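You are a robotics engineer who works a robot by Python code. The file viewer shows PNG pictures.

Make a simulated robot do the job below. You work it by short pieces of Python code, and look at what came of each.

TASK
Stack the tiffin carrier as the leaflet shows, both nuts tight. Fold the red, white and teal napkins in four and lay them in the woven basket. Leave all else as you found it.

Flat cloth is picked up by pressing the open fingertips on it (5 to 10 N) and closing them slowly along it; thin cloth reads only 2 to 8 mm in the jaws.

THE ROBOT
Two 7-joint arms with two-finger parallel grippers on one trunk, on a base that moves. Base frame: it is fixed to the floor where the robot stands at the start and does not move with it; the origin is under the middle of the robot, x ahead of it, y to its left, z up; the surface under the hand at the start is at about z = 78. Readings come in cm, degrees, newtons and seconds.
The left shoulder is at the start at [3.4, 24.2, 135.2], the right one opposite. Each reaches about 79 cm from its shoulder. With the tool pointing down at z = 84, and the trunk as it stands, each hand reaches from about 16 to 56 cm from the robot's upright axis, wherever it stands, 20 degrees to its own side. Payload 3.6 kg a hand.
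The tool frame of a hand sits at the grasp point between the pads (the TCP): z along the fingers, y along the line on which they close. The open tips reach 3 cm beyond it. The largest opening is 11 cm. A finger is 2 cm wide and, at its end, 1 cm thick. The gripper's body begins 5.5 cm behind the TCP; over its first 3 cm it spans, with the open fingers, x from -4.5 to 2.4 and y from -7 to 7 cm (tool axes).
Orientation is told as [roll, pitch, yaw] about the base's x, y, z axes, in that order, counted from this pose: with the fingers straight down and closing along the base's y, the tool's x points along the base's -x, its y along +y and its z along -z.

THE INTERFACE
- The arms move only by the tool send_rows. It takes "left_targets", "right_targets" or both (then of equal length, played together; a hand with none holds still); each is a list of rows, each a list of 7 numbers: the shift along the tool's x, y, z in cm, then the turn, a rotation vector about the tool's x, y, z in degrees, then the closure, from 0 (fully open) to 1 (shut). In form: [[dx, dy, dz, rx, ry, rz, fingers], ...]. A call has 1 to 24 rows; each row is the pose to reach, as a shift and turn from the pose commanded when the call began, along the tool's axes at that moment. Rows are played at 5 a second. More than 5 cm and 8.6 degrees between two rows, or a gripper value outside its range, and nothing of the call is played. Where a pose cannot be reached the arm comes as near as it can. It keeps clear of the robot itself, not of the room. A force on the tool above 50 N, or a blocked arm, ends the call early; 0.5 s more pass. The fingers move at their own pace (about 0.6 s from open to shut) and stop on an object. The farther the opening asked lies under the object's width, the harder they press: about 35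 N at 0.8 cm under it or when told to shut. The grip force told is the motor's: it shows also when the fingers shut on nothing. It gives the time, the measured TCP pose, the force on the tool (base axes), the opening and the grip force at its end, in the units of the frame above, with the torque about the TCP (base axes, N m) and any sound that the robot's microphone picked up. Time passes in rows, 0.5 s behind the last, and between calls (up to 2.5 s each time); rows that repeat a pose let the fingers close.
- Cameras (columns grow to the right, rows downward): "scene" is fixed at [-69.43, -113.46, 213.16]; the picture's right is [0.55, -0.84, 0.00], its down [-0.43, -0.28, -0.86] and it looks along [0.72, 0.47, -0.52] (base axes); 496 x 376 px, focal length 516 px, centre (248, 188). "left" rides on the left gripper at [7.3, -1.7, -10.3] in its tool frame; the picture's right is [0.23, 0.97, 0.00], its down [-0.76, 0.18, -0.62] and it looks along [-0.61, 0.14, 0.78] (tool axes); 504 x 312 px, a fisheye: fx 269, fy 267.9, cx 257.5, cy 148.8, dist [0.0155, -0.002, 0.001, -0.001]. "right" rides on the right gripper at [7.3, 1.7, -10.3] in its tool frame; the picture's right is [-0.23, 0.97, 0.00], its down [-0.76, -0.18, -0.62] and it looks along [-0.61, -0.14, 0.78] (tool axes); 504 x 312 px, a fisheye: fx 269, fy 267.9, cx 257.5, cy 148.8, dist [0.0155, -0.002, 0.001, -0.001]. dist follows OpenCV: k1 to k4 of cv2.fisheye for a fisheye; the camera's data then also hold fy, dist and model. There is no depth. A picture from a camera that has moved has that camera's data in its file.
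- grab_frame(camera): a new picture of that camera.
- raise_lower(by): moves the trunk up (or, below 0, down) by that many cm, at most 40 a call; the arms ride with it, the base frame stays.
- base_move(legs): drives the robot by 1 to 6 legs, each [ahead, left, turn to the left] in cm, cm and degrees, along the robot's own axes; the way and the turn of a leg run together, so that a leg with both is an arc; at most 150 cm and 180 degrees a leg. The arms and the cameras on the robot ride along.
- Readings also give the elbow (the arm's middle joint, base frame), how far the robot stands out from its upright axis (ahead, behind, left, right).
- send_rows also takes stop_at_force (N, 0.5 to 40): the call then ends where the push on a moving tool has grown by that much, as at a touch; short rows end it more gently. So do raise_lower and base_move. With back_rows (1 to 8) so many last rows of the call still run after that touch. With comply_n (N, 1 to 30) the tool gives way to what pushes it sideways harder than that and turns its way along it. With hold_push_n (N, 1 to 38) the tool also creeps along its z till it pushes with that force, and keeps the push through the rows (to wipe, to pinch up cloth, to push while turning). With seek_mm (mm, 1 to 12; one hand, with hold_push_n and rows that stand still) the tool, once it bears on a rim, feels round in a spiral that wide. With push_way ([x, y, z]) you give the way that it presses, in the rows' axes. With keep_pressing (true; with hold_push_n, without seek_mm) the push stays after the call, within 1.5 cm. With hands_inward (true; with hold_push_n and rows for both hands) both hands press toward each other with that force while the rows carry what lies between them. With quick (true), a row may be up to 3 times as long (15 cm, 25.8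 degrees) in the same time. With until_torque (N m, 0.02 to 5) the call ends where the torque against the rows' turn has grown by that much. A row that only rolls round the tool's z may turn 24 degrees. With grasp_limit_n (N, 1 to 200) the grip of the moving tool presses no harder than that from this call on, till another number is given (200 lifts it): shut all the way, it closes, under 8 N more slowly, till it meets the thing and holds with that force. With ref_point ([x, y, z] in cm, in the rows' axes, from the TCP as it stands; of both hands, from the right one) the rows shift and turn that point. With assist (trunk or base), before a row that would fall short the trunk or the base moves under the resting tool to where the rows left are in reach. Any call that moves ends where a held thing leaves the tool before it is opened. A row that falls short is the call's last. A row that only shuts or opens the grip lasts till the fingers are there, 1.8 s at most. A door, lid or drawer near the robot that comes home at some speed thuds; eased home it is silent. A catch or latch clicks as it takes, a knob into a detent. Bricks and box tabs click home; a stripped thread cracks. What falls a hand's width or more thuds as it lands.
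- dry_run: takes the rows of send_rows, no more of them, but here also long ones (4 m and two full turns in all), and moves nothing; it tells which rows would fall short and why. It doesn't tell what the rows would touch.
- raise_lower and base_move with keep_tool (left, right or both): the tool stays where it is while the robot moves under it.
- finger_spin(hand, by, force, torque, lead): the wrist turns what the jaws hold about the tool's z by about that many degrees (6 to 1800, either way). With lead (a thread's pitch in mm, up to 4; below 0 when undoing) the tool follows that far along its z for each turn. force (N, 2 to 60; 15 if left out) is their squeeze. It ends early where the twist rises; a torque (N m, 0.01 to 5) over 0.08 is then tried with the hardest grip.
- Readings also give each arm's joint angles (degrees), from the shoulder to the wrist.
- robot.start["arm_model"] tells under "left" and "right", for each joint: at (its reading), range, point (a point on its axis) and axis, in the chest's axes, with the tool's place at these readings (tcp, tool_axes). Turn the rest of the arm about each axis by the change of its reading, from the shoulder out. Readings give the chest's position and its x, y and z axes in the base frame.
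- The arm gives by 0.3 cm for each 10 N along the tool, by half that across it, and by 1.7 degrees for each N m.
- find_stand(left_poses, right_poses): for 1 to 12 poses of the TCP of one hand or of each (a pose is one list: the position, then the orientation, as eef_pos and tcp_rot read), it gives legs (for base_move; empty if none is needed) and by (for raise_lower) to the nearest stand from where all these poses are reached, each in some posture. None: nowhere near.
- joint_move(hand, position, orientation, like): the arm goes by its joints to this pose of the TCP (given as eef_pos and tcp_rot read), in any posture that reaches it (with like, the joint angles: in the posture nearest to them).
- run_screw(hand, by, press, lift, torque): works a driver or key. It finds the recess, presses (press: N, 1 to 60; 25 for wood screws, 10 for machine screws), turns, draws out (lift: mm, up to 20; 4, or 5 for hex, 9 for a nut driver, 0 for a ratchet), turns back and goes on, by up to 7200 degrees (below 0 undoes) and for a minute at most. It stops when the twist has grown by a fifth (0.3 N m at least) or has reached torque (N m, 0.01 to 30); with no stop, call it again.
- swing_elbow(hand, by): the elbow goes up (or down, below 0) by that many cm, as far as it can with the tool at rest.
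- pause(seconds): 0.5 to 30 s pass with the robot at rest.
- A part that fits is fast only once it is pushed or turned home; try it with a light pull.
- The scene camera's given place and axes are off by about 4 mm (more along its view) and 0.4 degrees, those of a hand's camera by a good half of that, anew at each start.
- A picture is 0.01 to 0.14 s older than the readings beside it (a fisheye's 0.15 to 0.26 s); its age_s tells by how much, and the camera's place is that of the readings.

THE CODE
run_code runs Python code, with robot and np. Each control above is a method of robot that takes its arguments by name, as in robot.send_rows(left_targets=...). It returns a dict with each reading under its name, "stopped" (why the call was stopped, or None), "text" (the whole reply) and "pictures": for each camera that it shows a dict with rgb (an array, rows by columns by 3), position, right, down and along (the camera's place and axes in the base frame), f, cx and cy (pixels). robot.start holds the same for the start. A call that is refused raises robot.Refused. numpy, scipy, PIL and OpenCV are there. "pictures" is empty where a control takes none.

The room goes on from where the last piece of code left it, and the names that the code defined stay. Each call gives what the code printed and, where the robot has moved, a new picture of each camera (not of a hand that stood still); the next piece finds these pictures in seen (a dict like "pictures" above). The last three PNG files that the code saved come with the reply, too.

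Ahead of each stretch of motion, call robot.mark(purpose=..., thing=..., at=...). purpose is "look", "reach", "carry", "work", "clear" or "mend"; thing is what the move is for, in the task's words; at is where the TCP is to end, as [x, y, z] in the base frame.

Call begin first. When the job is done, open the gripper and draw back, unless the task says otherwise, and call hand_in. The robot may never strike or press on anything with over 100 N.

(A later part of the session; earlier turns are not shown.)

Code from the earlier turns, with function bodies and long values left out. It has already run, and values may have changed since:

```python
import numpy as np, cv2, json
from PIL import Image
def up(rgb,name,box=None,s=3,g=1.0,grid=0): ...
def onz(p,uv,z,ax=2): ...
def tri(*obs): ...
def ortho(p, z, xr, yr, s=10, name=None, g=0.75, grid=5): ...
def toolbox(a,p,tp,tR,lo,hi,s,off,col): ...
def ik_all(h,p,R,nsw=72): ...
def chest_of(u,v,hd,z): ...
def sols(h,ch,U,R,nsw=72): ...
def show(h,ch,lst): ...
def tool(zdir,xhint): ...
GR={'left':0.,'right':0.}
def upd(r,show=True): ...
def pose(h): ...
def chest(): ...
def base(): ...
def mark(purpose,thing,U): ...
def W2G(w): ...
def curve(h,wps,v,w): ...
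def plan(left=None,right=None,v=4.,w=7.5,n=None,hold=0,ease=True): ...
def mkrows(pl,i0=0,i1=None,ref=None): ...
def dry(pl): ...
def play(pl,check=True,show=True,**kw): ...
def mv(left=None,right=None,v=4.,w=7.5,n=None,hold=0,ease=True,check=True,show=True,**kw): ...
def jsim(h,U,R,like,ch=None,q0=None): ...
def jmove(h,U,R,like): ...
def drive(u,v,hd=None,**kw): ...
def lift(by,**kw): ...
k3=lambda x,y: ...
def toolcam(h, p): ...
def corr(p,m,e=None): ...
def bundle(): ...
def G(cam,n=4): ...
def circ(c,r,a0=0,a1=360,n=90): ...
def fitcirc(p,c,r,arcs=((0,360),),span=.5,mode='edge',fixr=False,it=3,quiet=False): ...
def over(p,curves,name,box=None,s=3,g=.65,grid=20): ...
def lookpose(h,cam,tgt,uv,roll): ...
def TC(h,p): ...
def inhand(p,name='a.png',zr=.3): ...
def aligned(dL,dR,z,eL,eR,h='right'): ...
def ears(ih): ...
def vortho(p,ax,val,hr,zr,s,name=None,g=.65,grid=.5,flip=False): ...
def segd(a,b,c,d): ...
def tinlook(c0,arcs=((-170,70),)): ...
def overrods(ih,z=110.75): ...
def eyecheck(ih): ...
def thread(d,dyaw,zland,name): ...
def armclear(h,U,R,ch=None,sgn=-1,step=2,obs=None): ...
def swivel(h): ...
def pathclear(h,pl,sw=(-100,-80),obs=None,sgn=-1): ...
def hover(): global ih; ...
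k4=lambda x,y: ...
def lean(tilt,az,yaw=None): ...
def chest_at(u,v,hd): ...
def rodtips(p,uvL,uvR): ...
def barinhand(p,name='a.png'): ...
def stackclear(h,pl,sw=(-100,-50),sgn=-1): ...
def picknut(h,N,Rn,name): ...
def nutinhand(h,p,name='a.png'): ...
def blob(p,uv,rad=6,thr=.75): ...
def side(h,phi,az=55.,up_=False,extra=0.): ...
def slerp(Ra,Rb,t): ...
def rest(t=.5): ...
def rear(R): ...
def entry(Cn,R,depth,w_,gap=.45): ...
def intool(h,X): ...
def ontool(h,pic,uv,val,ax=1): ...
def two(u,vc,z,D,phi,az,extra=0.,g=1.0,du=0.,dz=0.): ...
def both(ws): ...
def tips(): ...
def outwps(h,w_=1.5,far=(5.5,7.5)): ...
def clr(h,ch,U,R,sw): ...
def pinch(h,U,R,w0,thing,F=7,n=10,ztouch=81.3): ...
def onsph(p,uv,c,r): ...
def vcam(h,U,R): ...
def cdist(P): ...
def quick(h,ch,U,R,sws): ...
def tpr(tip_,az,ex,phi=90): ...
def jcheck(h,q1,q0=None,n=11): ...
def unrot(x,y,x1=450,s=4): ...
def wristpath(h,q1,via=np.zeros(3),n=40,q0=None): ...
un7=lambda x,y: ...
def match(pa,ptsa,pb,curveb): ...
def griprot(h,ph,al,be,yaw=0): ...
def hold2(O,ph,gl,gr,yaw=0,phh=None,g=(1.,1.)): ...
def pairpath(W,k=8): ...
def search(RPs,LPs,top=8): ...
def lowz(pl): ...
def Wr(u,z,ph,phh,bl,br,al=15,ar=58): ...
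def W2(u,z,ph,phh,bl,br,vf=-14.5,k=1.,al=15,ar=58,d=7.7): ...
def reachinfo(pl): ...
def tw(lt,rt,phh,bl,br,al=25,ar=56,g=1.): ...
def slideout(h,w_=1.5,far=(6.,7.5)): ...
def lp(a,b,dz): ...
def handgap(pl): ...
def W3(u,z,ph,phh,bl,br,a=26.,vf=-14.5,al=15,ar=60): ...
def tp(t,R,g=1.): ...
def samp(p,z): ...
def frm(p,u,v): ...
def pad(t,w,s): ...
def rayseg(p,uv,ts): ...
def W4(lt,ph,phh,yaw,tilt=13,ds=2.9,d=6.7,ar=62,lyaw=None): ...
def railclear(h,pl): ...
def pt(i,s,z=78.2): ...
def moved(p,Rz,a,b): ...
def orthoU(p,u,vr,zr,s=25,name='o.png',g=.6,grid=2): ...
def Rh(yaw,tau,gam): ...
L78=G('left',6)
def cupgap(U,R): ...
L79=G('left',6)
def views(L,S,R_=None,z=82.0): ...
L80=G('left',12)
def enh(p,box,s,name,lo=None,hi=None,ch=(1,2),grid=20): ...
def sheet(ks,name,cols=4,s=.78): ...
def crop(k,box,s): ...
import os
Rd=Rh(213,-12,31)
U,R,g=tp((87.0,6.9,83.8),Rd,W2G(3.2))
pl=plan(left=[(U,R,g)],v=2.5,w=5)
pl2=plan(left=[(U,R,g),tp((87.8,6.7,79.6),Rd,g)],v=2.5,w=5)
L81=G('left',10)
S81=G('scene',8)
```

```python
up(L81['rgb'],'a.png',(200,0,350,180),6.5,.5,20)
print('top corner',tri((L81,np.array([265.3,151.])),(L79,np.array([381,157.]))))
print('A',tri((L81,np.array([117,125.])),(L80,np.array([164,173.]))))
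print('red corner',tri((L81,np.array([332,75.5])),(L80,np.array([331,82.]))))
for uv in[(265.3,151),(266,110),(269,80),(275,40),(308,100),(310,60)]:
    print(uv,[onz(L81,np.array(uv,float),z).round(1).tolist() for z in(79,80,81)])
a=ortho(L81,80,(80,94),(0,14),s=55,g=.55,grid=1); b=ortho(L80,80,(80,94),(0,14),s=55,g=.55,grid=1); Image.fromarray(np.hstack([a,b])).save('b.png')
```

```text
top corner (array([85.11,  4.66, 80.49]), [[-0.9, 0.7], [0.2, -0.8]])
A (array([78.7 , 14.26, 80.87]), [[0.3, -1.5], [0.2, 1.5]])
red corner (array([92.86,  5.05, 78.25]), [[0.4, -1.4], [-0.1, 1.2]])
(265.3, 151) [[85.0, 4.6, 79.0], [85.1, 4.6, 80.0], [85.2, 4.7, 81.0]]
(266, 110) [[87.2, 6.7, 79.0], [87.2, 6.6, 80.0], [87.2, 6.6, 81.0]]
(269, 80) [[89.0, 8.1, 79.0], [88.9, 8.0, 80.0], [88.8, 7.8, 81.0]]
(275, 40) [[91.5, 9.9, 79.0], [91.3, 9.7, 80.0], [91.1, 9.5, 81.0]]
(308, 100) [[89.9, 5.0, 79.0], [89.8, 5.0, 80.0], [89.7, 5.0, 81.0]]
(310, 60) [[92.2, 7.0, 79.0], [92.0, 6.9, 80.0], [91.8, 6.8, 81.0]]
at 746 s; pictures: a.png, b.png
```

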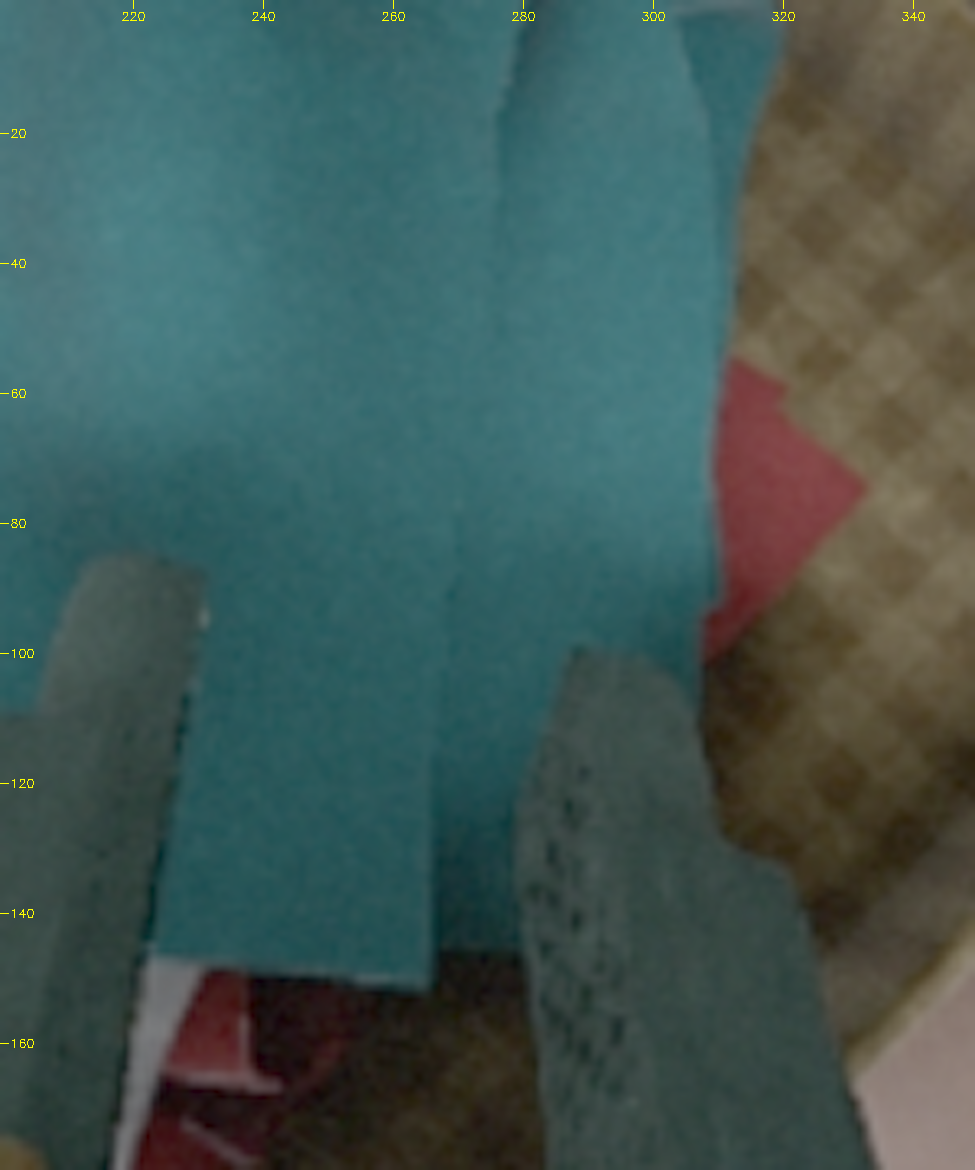

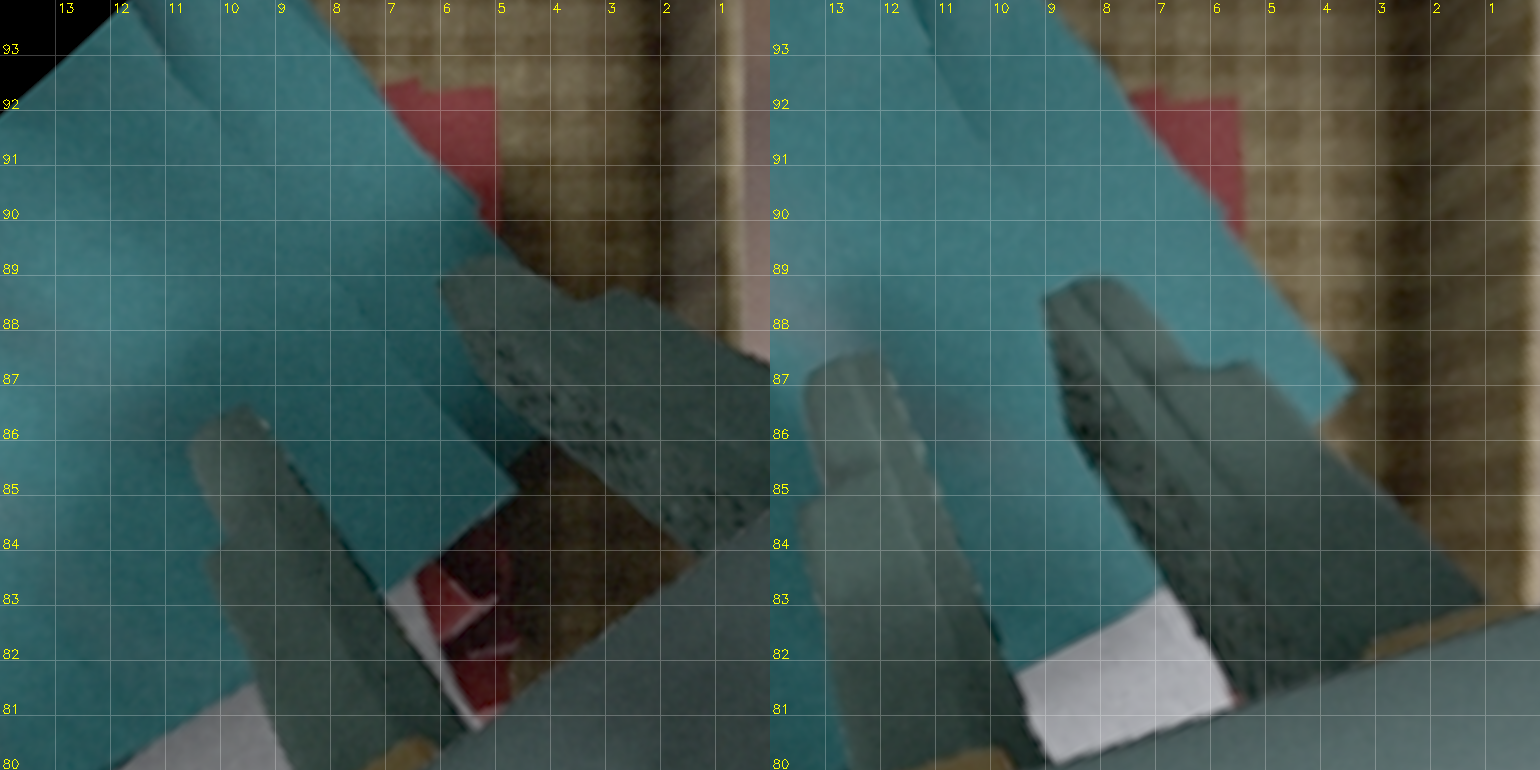

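```python
Rd=Rh(217,-12,31); g0=GR['left']
U1=tp((87.9,6.5,81.6),Rd,g0); U2=tp((88.0,6.45,79.3),Rd,g0)
pl=plan(left=[U1,U2],v=1.0,w=4,ease=False); print(dry(pl)); railclear('left',pl)
mark('reach','teal napkin',U2[0])
r=mv(left=[U1],n=3,ease=False,show=False)
r=mv(left=[U2],n=7,ease=False,check=False,stop_at_force=2)
print(tips())
L82=G('left',6)
up(L82['rgb'],'a.png',(130,0,380,200),4.6,.55,20)
```

```text
every row is in reach
  left rail [3.3, 2.8, 2.7, 2.6, 2.6]
t=748.8 stopped=stopped in row 7 (left hand): the force on the tool changed by as much as was asked; the commanded pose now lies on the row's line, as far along as the tool got
 l p[87.03  5.09 82.52] rpy[ -14.2   30.2 -150.2] F[-0.1 -0.6 -0.6] M[ 0.09 -0.02  0.01] w3.05 g0 q[  84   25 -110   57 -145   90   71] e[ 63  15 112]
 r p[ 52.38 -49.9  100.19] rpy[-35.3  -4.1 124.2] F[ 0.1 -0.2  0.2] M[0.02 0.03 0.02] w1.55 g0 q[ 50  76 -45 118 114 -71 -88] e[ 16 -64 115]
 {"left joints allow a turn about the tool's z of": [250.0, -110.0], 'stopped in row 7 (left hand)': "the force on the tool changed by as much as was asked; the commanded pose now lies on the row's line, as far along as the tool got"}
{'left': array([87.93,  6.45, 80.01]), 'right': array([ 53.72, -48.78,  97.75])}
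at 749 s; pictures: scene, left, a.png
```

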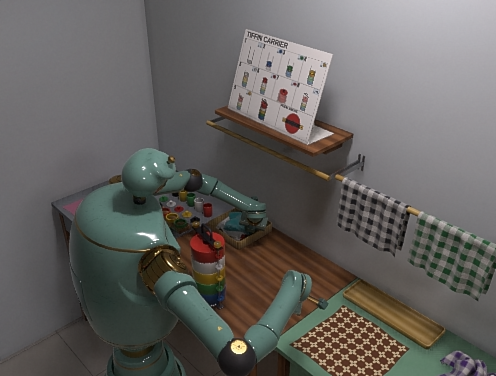

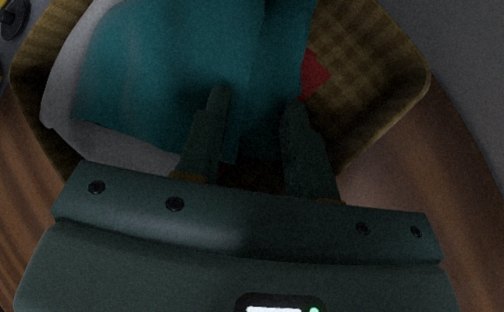

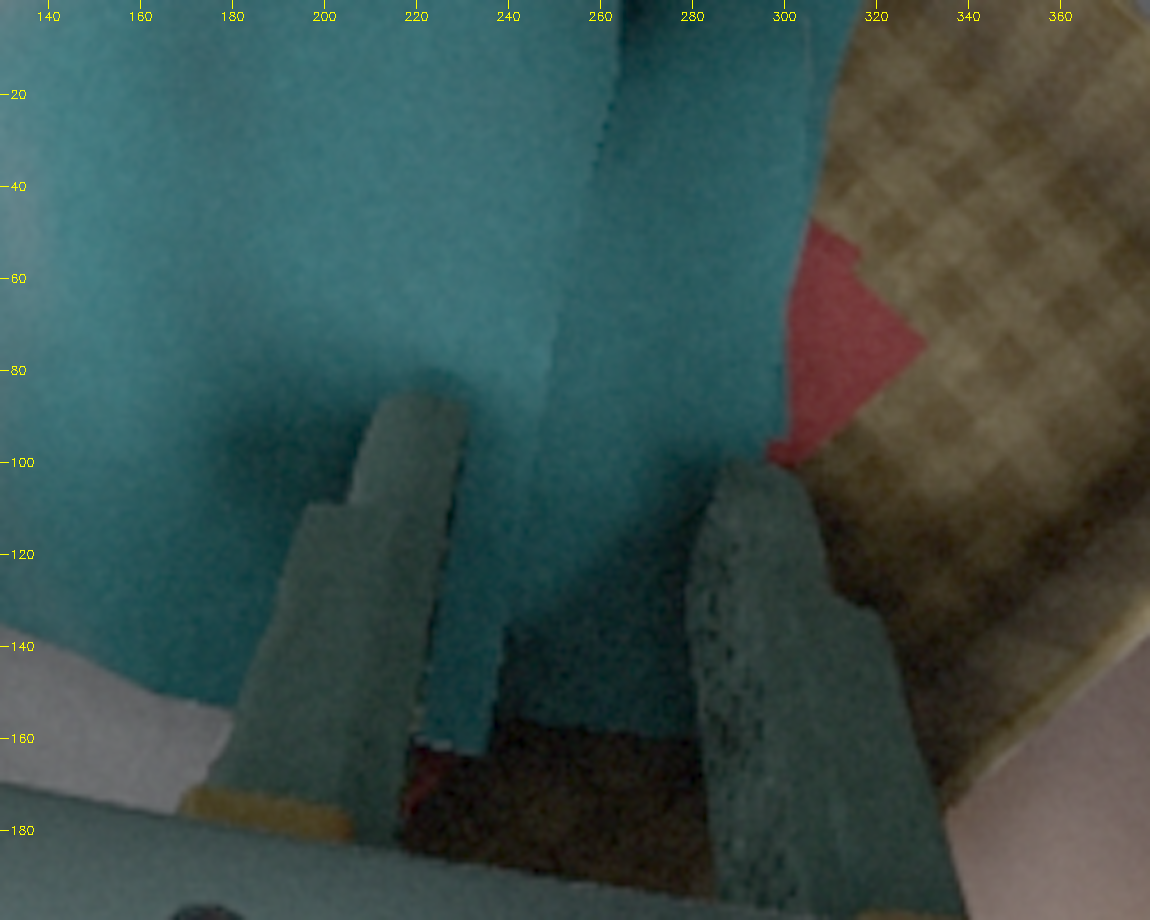

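```python
p,R=pose('left'); w0=3.2; w1=1.35; n=6
rows=[[0,0,0,0,0,0,W2G(w0)]]*2+[[0,(w0-w1)/2*(i+1)/n,0,0,0,0,W2G(w0-(w0-w1)*(i+1)/n)] for i in range(n)]
mark('work','teal napkin',p+R[:,1]*.9)
r=upd(robot.send_rows(left_targets=rows,hold_push_n=2.5)); GR['left']=W2G(w1)
print(tips())
L83=G('left',8)
up(L83['rgb'],'a.png',(130,0,380,200),4.6,.55,20)
a=ortho(L81,80.3,(74,96),(0,22),s=34,g=.55,grid=2); b=ortho(L83,80.3,(74,96),(0,22),s=34,g=.55,grid=2); Image.fromarray(np.hstack([a,b])).save('b.png')
```

```text
t=750.8 stopped=None
 l p[87.75  4.64 81.97] rpy[ -14.3   30.3 -150.1] F[-0.9  0.3  3.9] M[ 0.08 -0.03  0.  ] w1.22 g0 q[  83   23 -110   51 -144   88   69] e[ 63  13 111]
 r p[ 52.35 -49.89 100.2 ] rpy[-35.3  -4.1 124.3] F[ 0.1 -0.4  0. ] M[0.06 0.01 0.03] w1.55 g0 q[ 50  76 -45 118 114 -71 -88] e[ 16 -64 115]
 {"left joints allow a turn about the tool's z of": [250.0, -110.0]}
{'left': array([88.66,  6.02, 79.46]), 'right': array([ 53.68, -48.77,  97.76])}
at 751 s; pictures: scene, left, a.png, b.png
```

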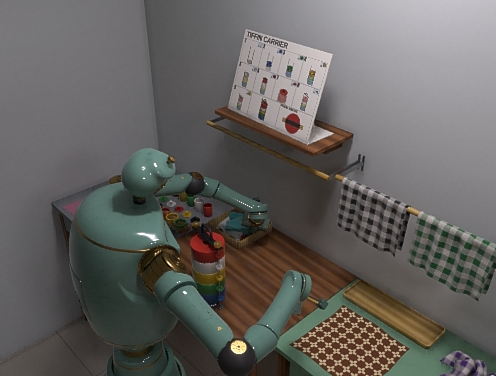

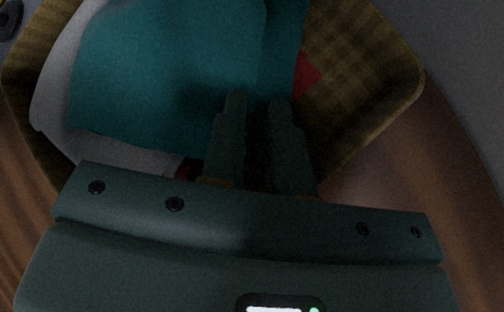

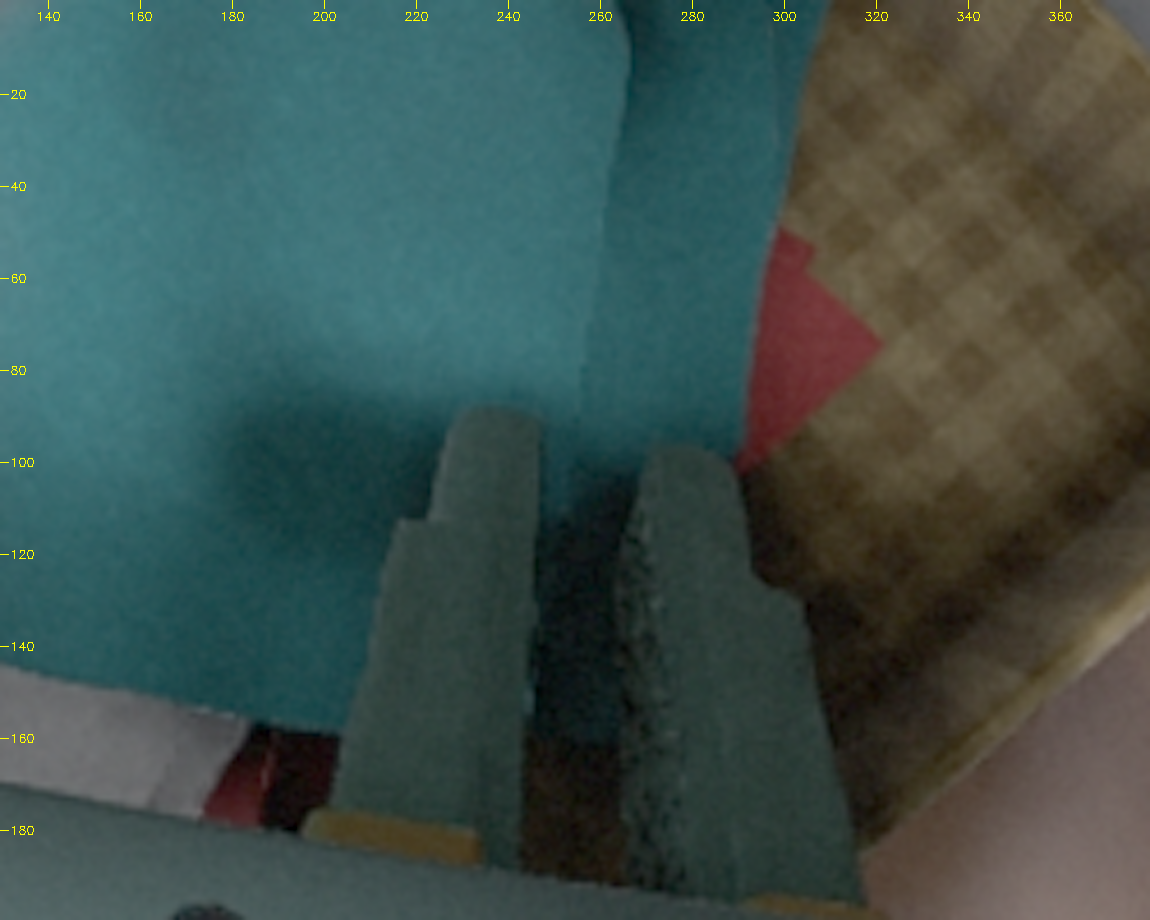

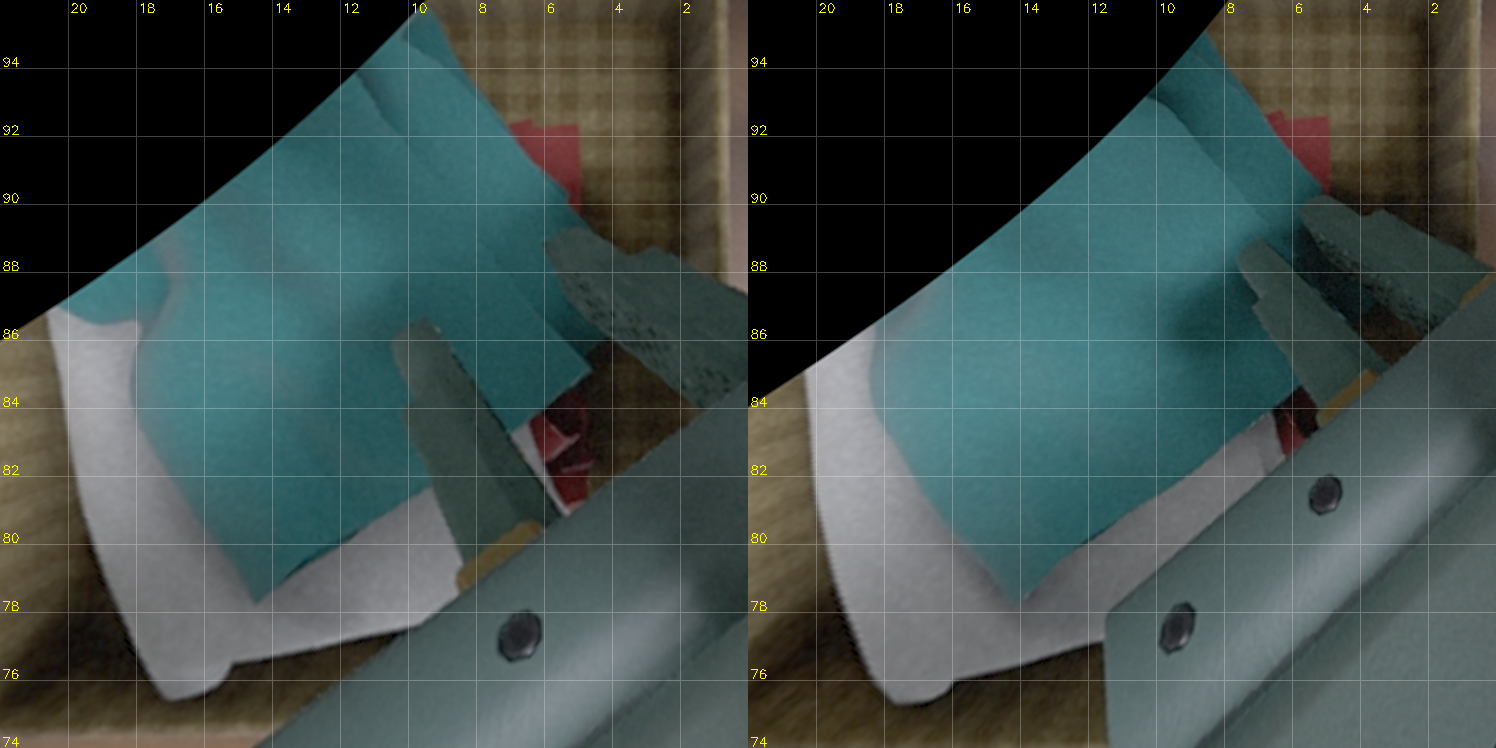

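```python
p,R=pose('left'); g=GR['left']; t0=p+3*R[:,2]
Rf=Rh(196,0,44)
wp=[(p+np.array([-.1,-.05,1.2]),R,g),(p+np.array([-.7,0,5.]),R,g),tp((83.5,9.5,92),slerp(R,Rf,.55),.35),tp((78,13.5,98),Rf,0.)]
pl=plan(left=wp,v=2.6,w=6)
N=len(pl['left']); pr,Rr=pose('right')
print(N,dry(pl)); railclear('left',pl); stackclear('left',pl,(40,100),0); lowz(pl); print([round(x[2],2) for x in pl['left']],[x[0].round(1).tolist() for x in pl['left'][:4]])
rows=mkrows(pl); print(rows.keys(), GR)
```

```text
11 every row is in reach
  left rail [2.0, 2.4, 3.3, 5.0, 7.0, 9.1, 11.1, 13.1, 12.4, 11.9, 11.9]
  arm/wrist/body: 10.4/22.1/26.6 10.9/21.8/26.3 11.8/20.8/25.6 13.2/19.1/24.5 14.6/17.7/23.5 15.6/16.5/22.6 15.7/15.8/21.6 15.5/15.2/20.9 15.4/14.4/20.4 15.4/14.0/19.6 15.5/13.9/19.3
  left lowest body z [85.3, 87.8, 90.0, 92.1, 93.9, 95.5, 96.9, 98.3, 99.7, 100.9, 101.3]
[0.88, 0.88, 0.81, 0.68, 0.55, 0.42, 0.31, 0.22, 0.13, 0.04, 0.0] [[87.6, 4.6, 83.4], [87.3, 4.6, 85.9], [86.7, 4.8, 88.0], [85.6, 5.5, 90.0]]
dict_keys(['left_targets']) {'left': 0.8772727272727272, 'right': 0.8545454545454545}
at 751 s; pictures: scene
```

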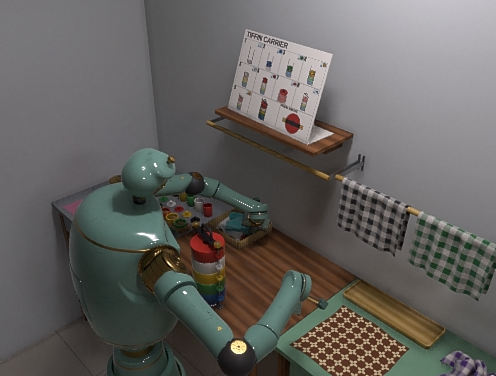

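```python
gr=GR['right']
pl['right']=[(pr,Rr,gr*max(0,1-(i+1)/6)) for i in range(N)]
mark('clear','teal napkin',pl['left'][-1][0])
r=play(pl)
L84=G('left',10); S84=G('scene',8); R84=G('right',8)
views(L84,S84,R84,z=80.8)
```

```text
t=753.4 stopped=None
 l p[76.02 12.99 99.99] rpy[   0.4   44.1 -164.1] F[-0.  -1.1 -1.2] M[ 0.13 -0.09  0.09] w11.00 g0 q[ 133   61 -146  129 -164   86   89] e[ 55  34 127]
 r p[ 52.39 -49.85 100.19] rpy[-35.3  -4.4 124.3] F[-0.  -0.3  0.1] M[ 0.04 -0.    0.03] w11.00 g0 q[ 50  76 -45 118 114 -71 -88] e[ 16 -64 115]
 {"left joints allow a turn about the tool's z of": [260.0, -80.0], "right joints allow a turn about the tool's z of": [260.0, -90.0]}
at 753 s; pictures: scene, right, left, a.png, b.png, c.png
```

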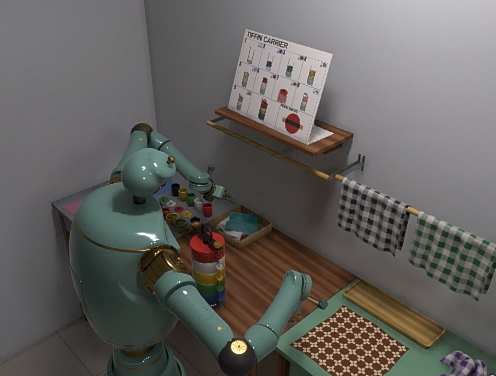

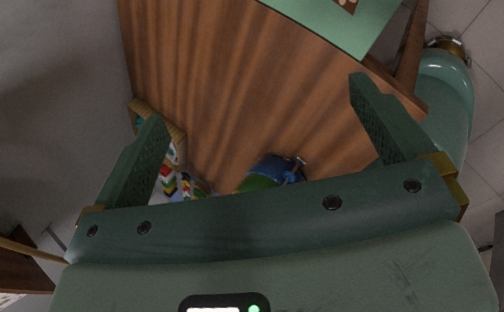

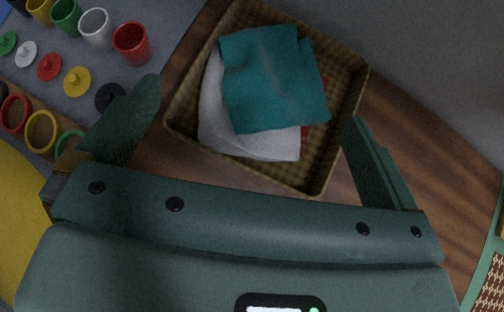

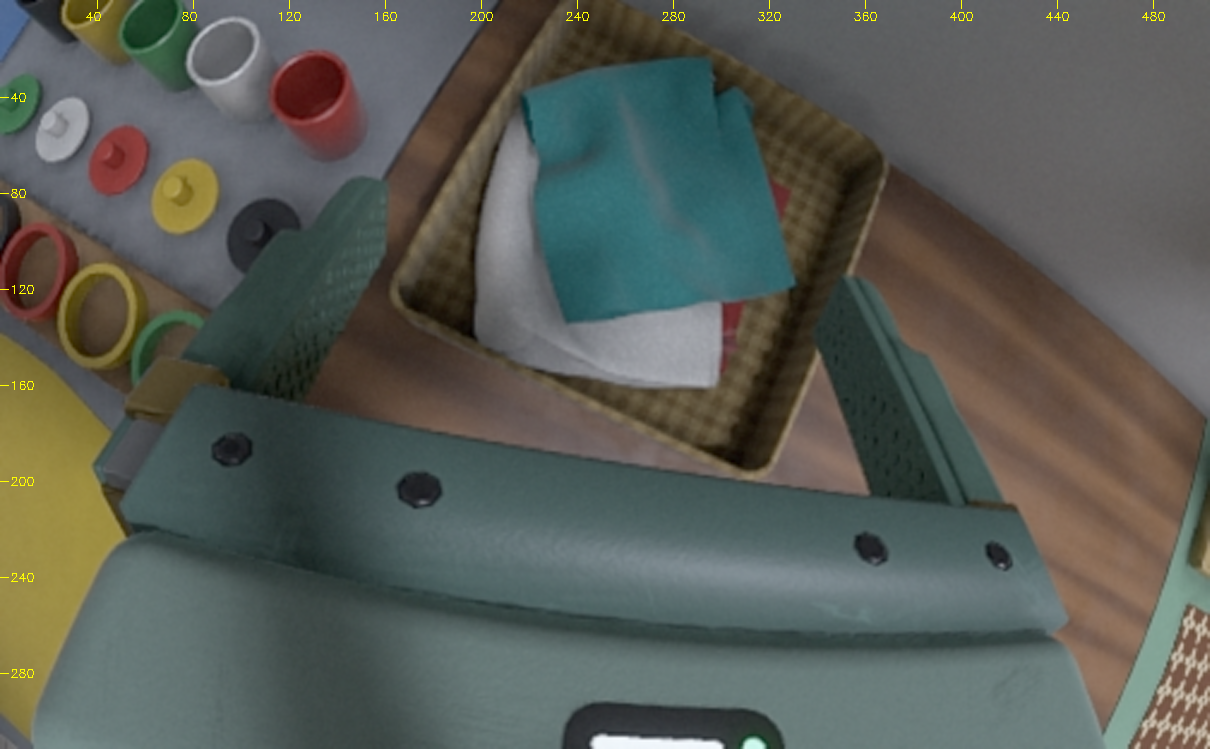

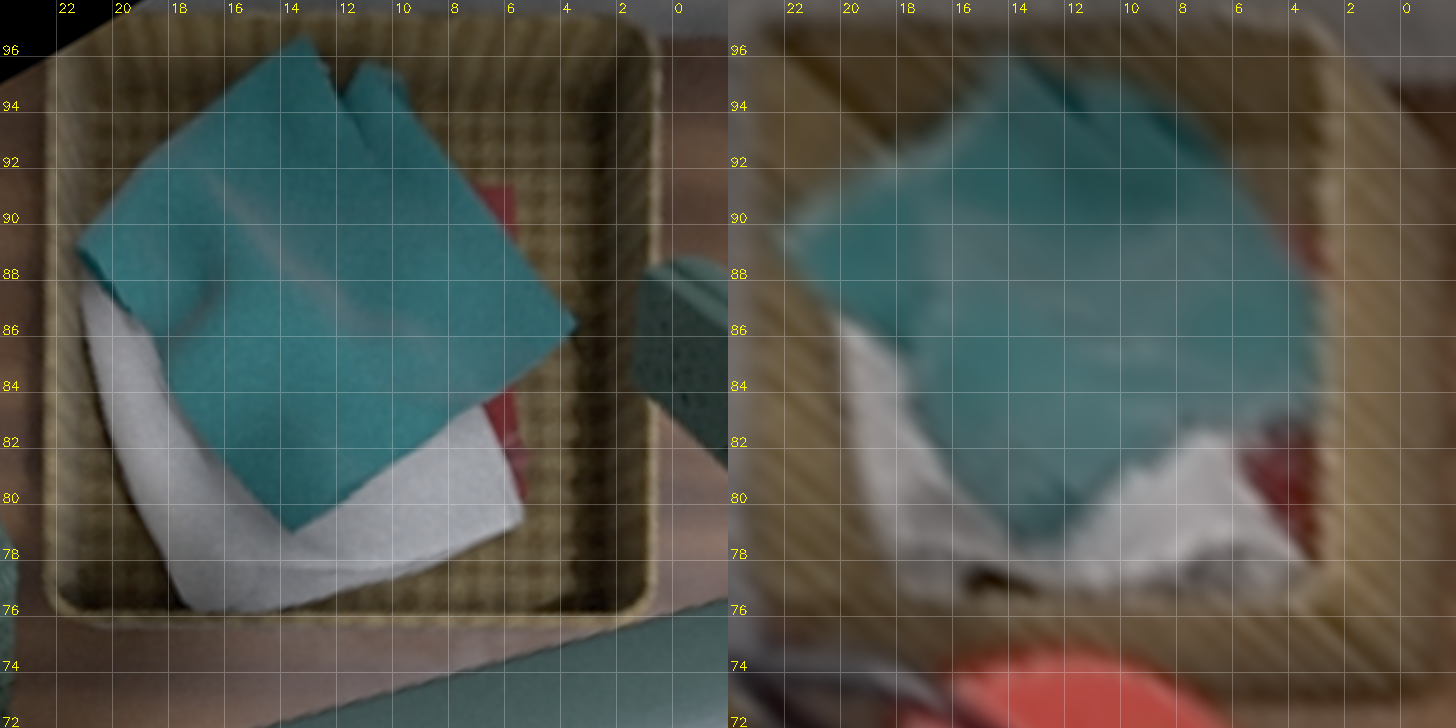

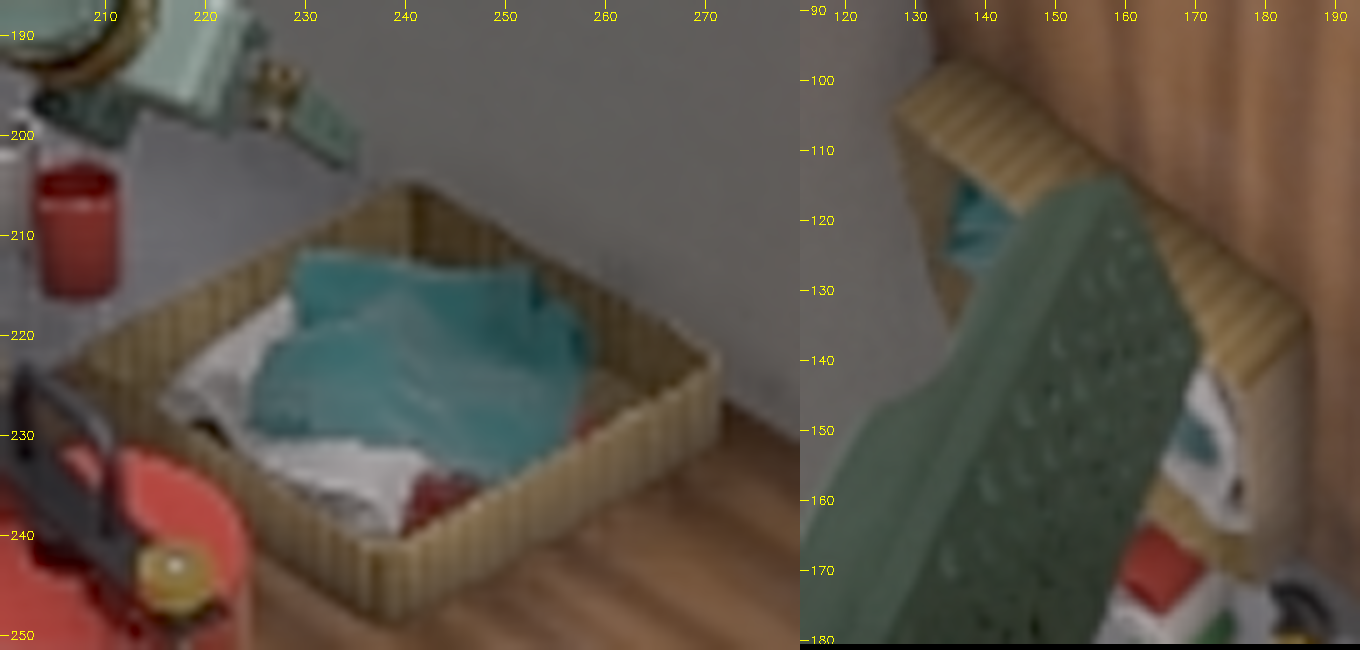

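```python
S0_=robot.start['pictures']['scene']['rgb']; S85=G('scene',16)
a=up(S0_,'a.png',(40,140,496,376),3.2,.75); b=up(S85['rgb'],'a.png',(40,140,496,376),3.2,.75)
Image.fromarray(np.vstack([a,b])).save('a.png')
a=up(S85['rgb'],'b.png',(175,210,245,320),9,.7); b=up(S85['rgb'],'b.png',(222,22,340,150),7.73,.9)
H=min(a.shape[0],b.shape[0]); Image.fromarray(np.hstack([a[:H],b[:H]])).save('b.png')
up(L84['rgb'],'c.png',(190,10,340,170),7,.6)
```

```text
at 753 s; pictures: a.png, b.png, c.png
```

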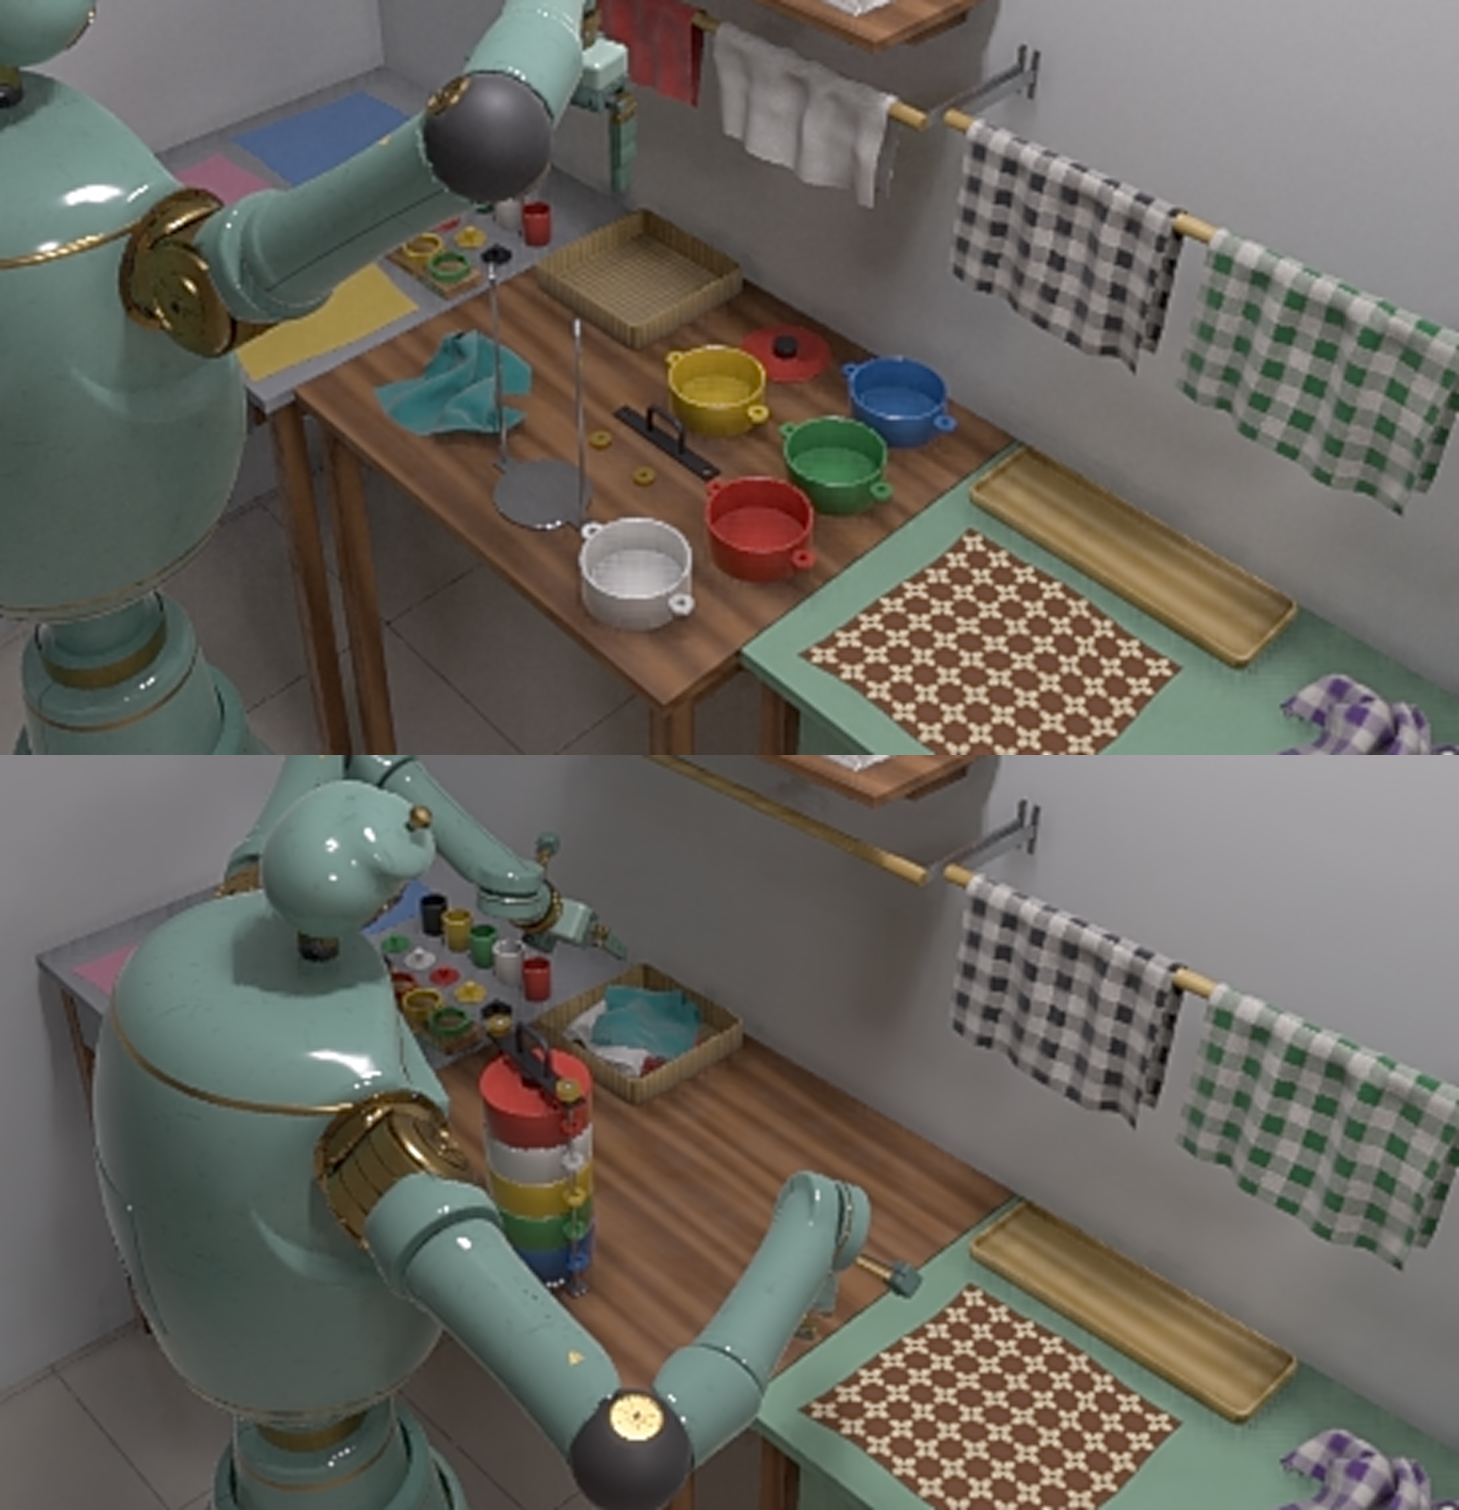

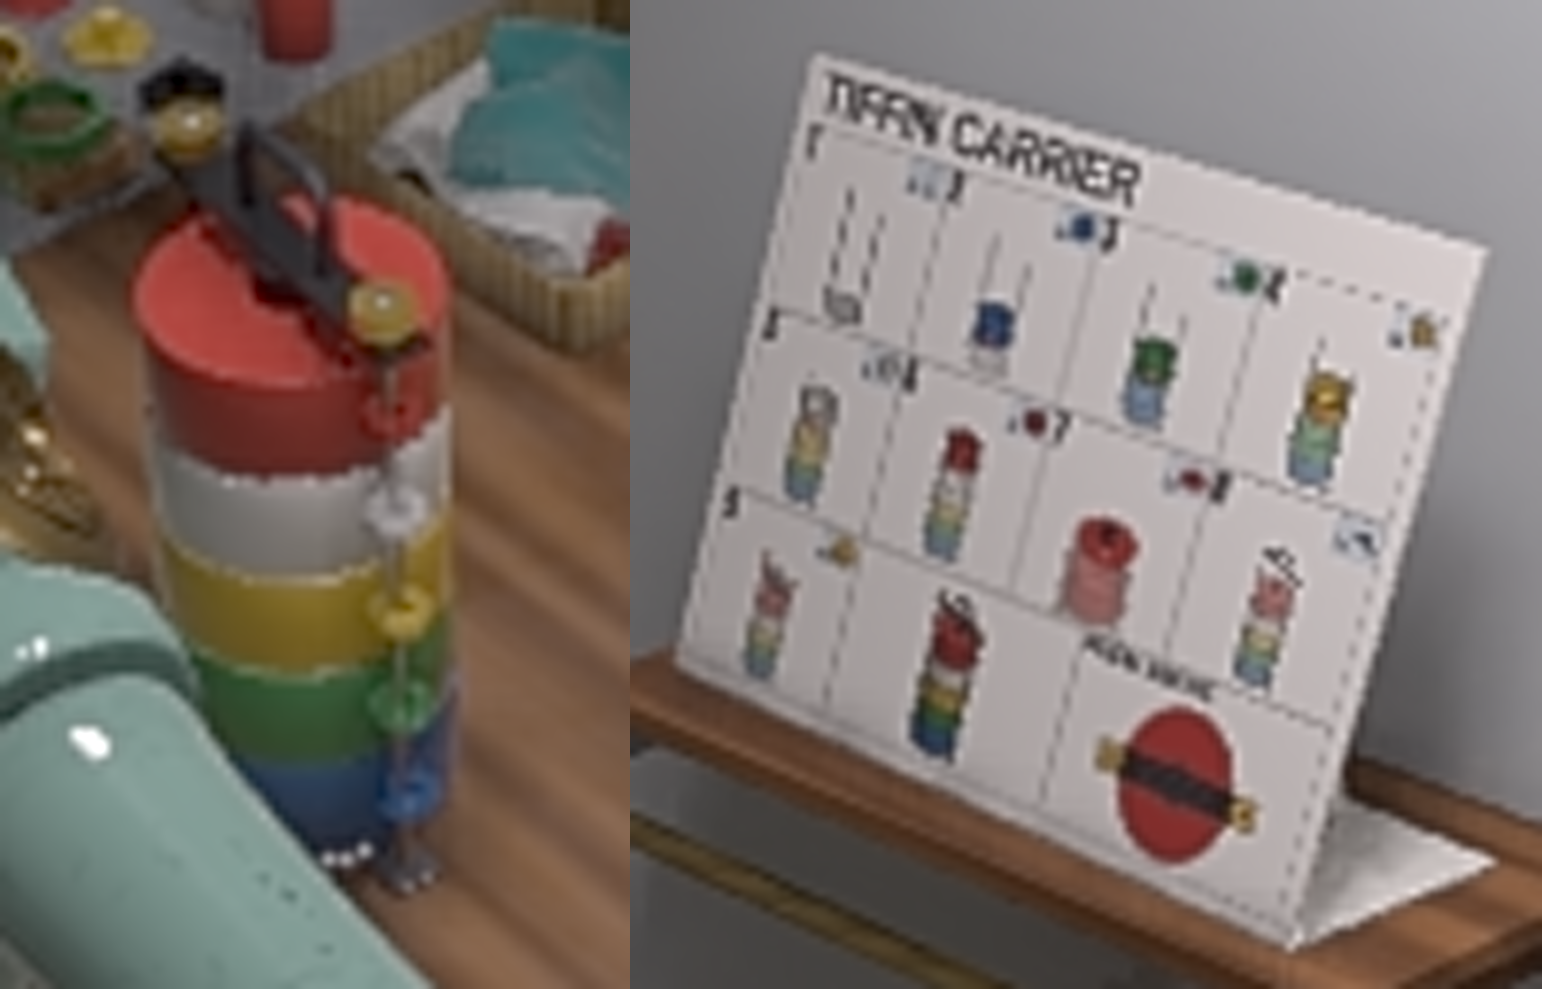

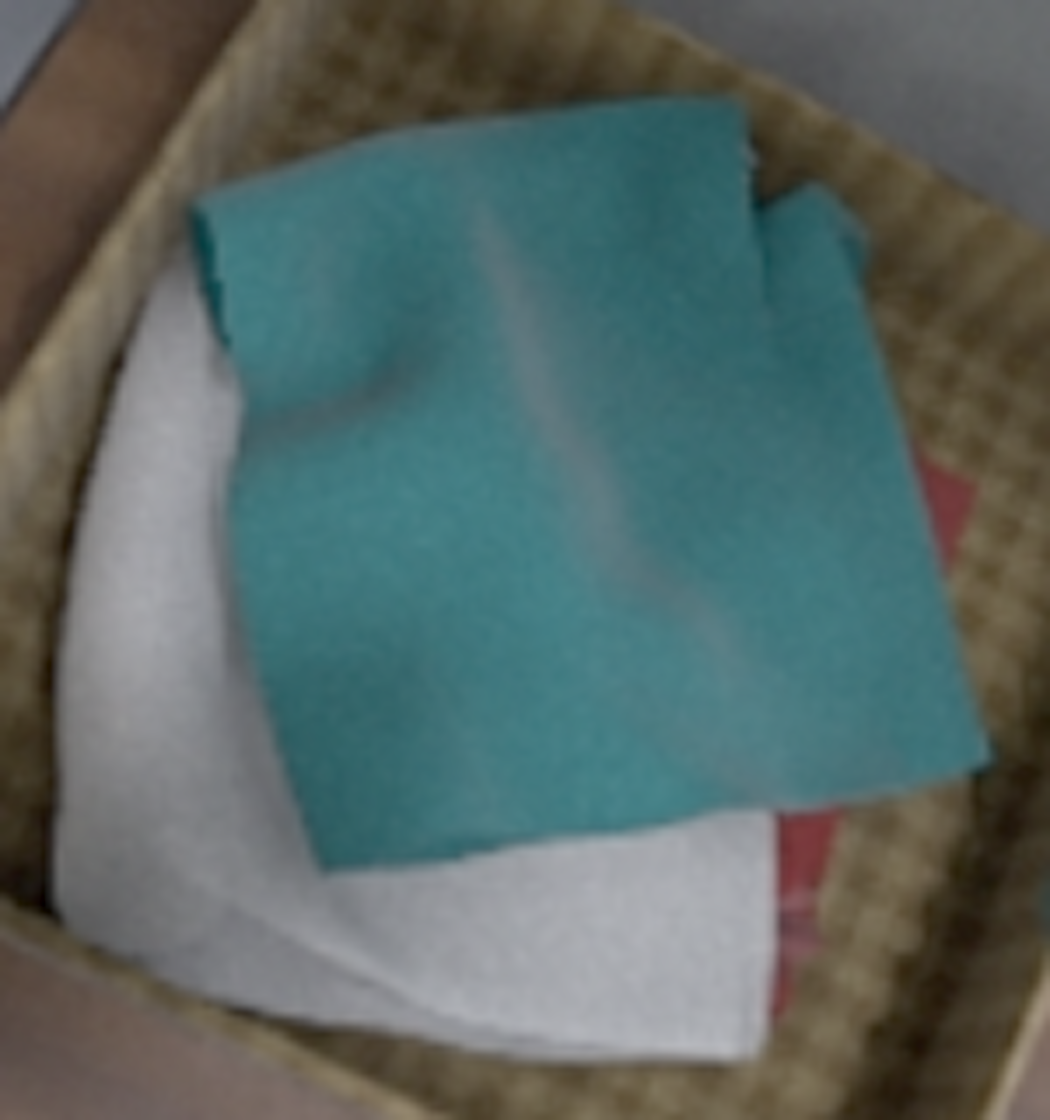

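Request:
hand_in()

```text
Handed in.
```

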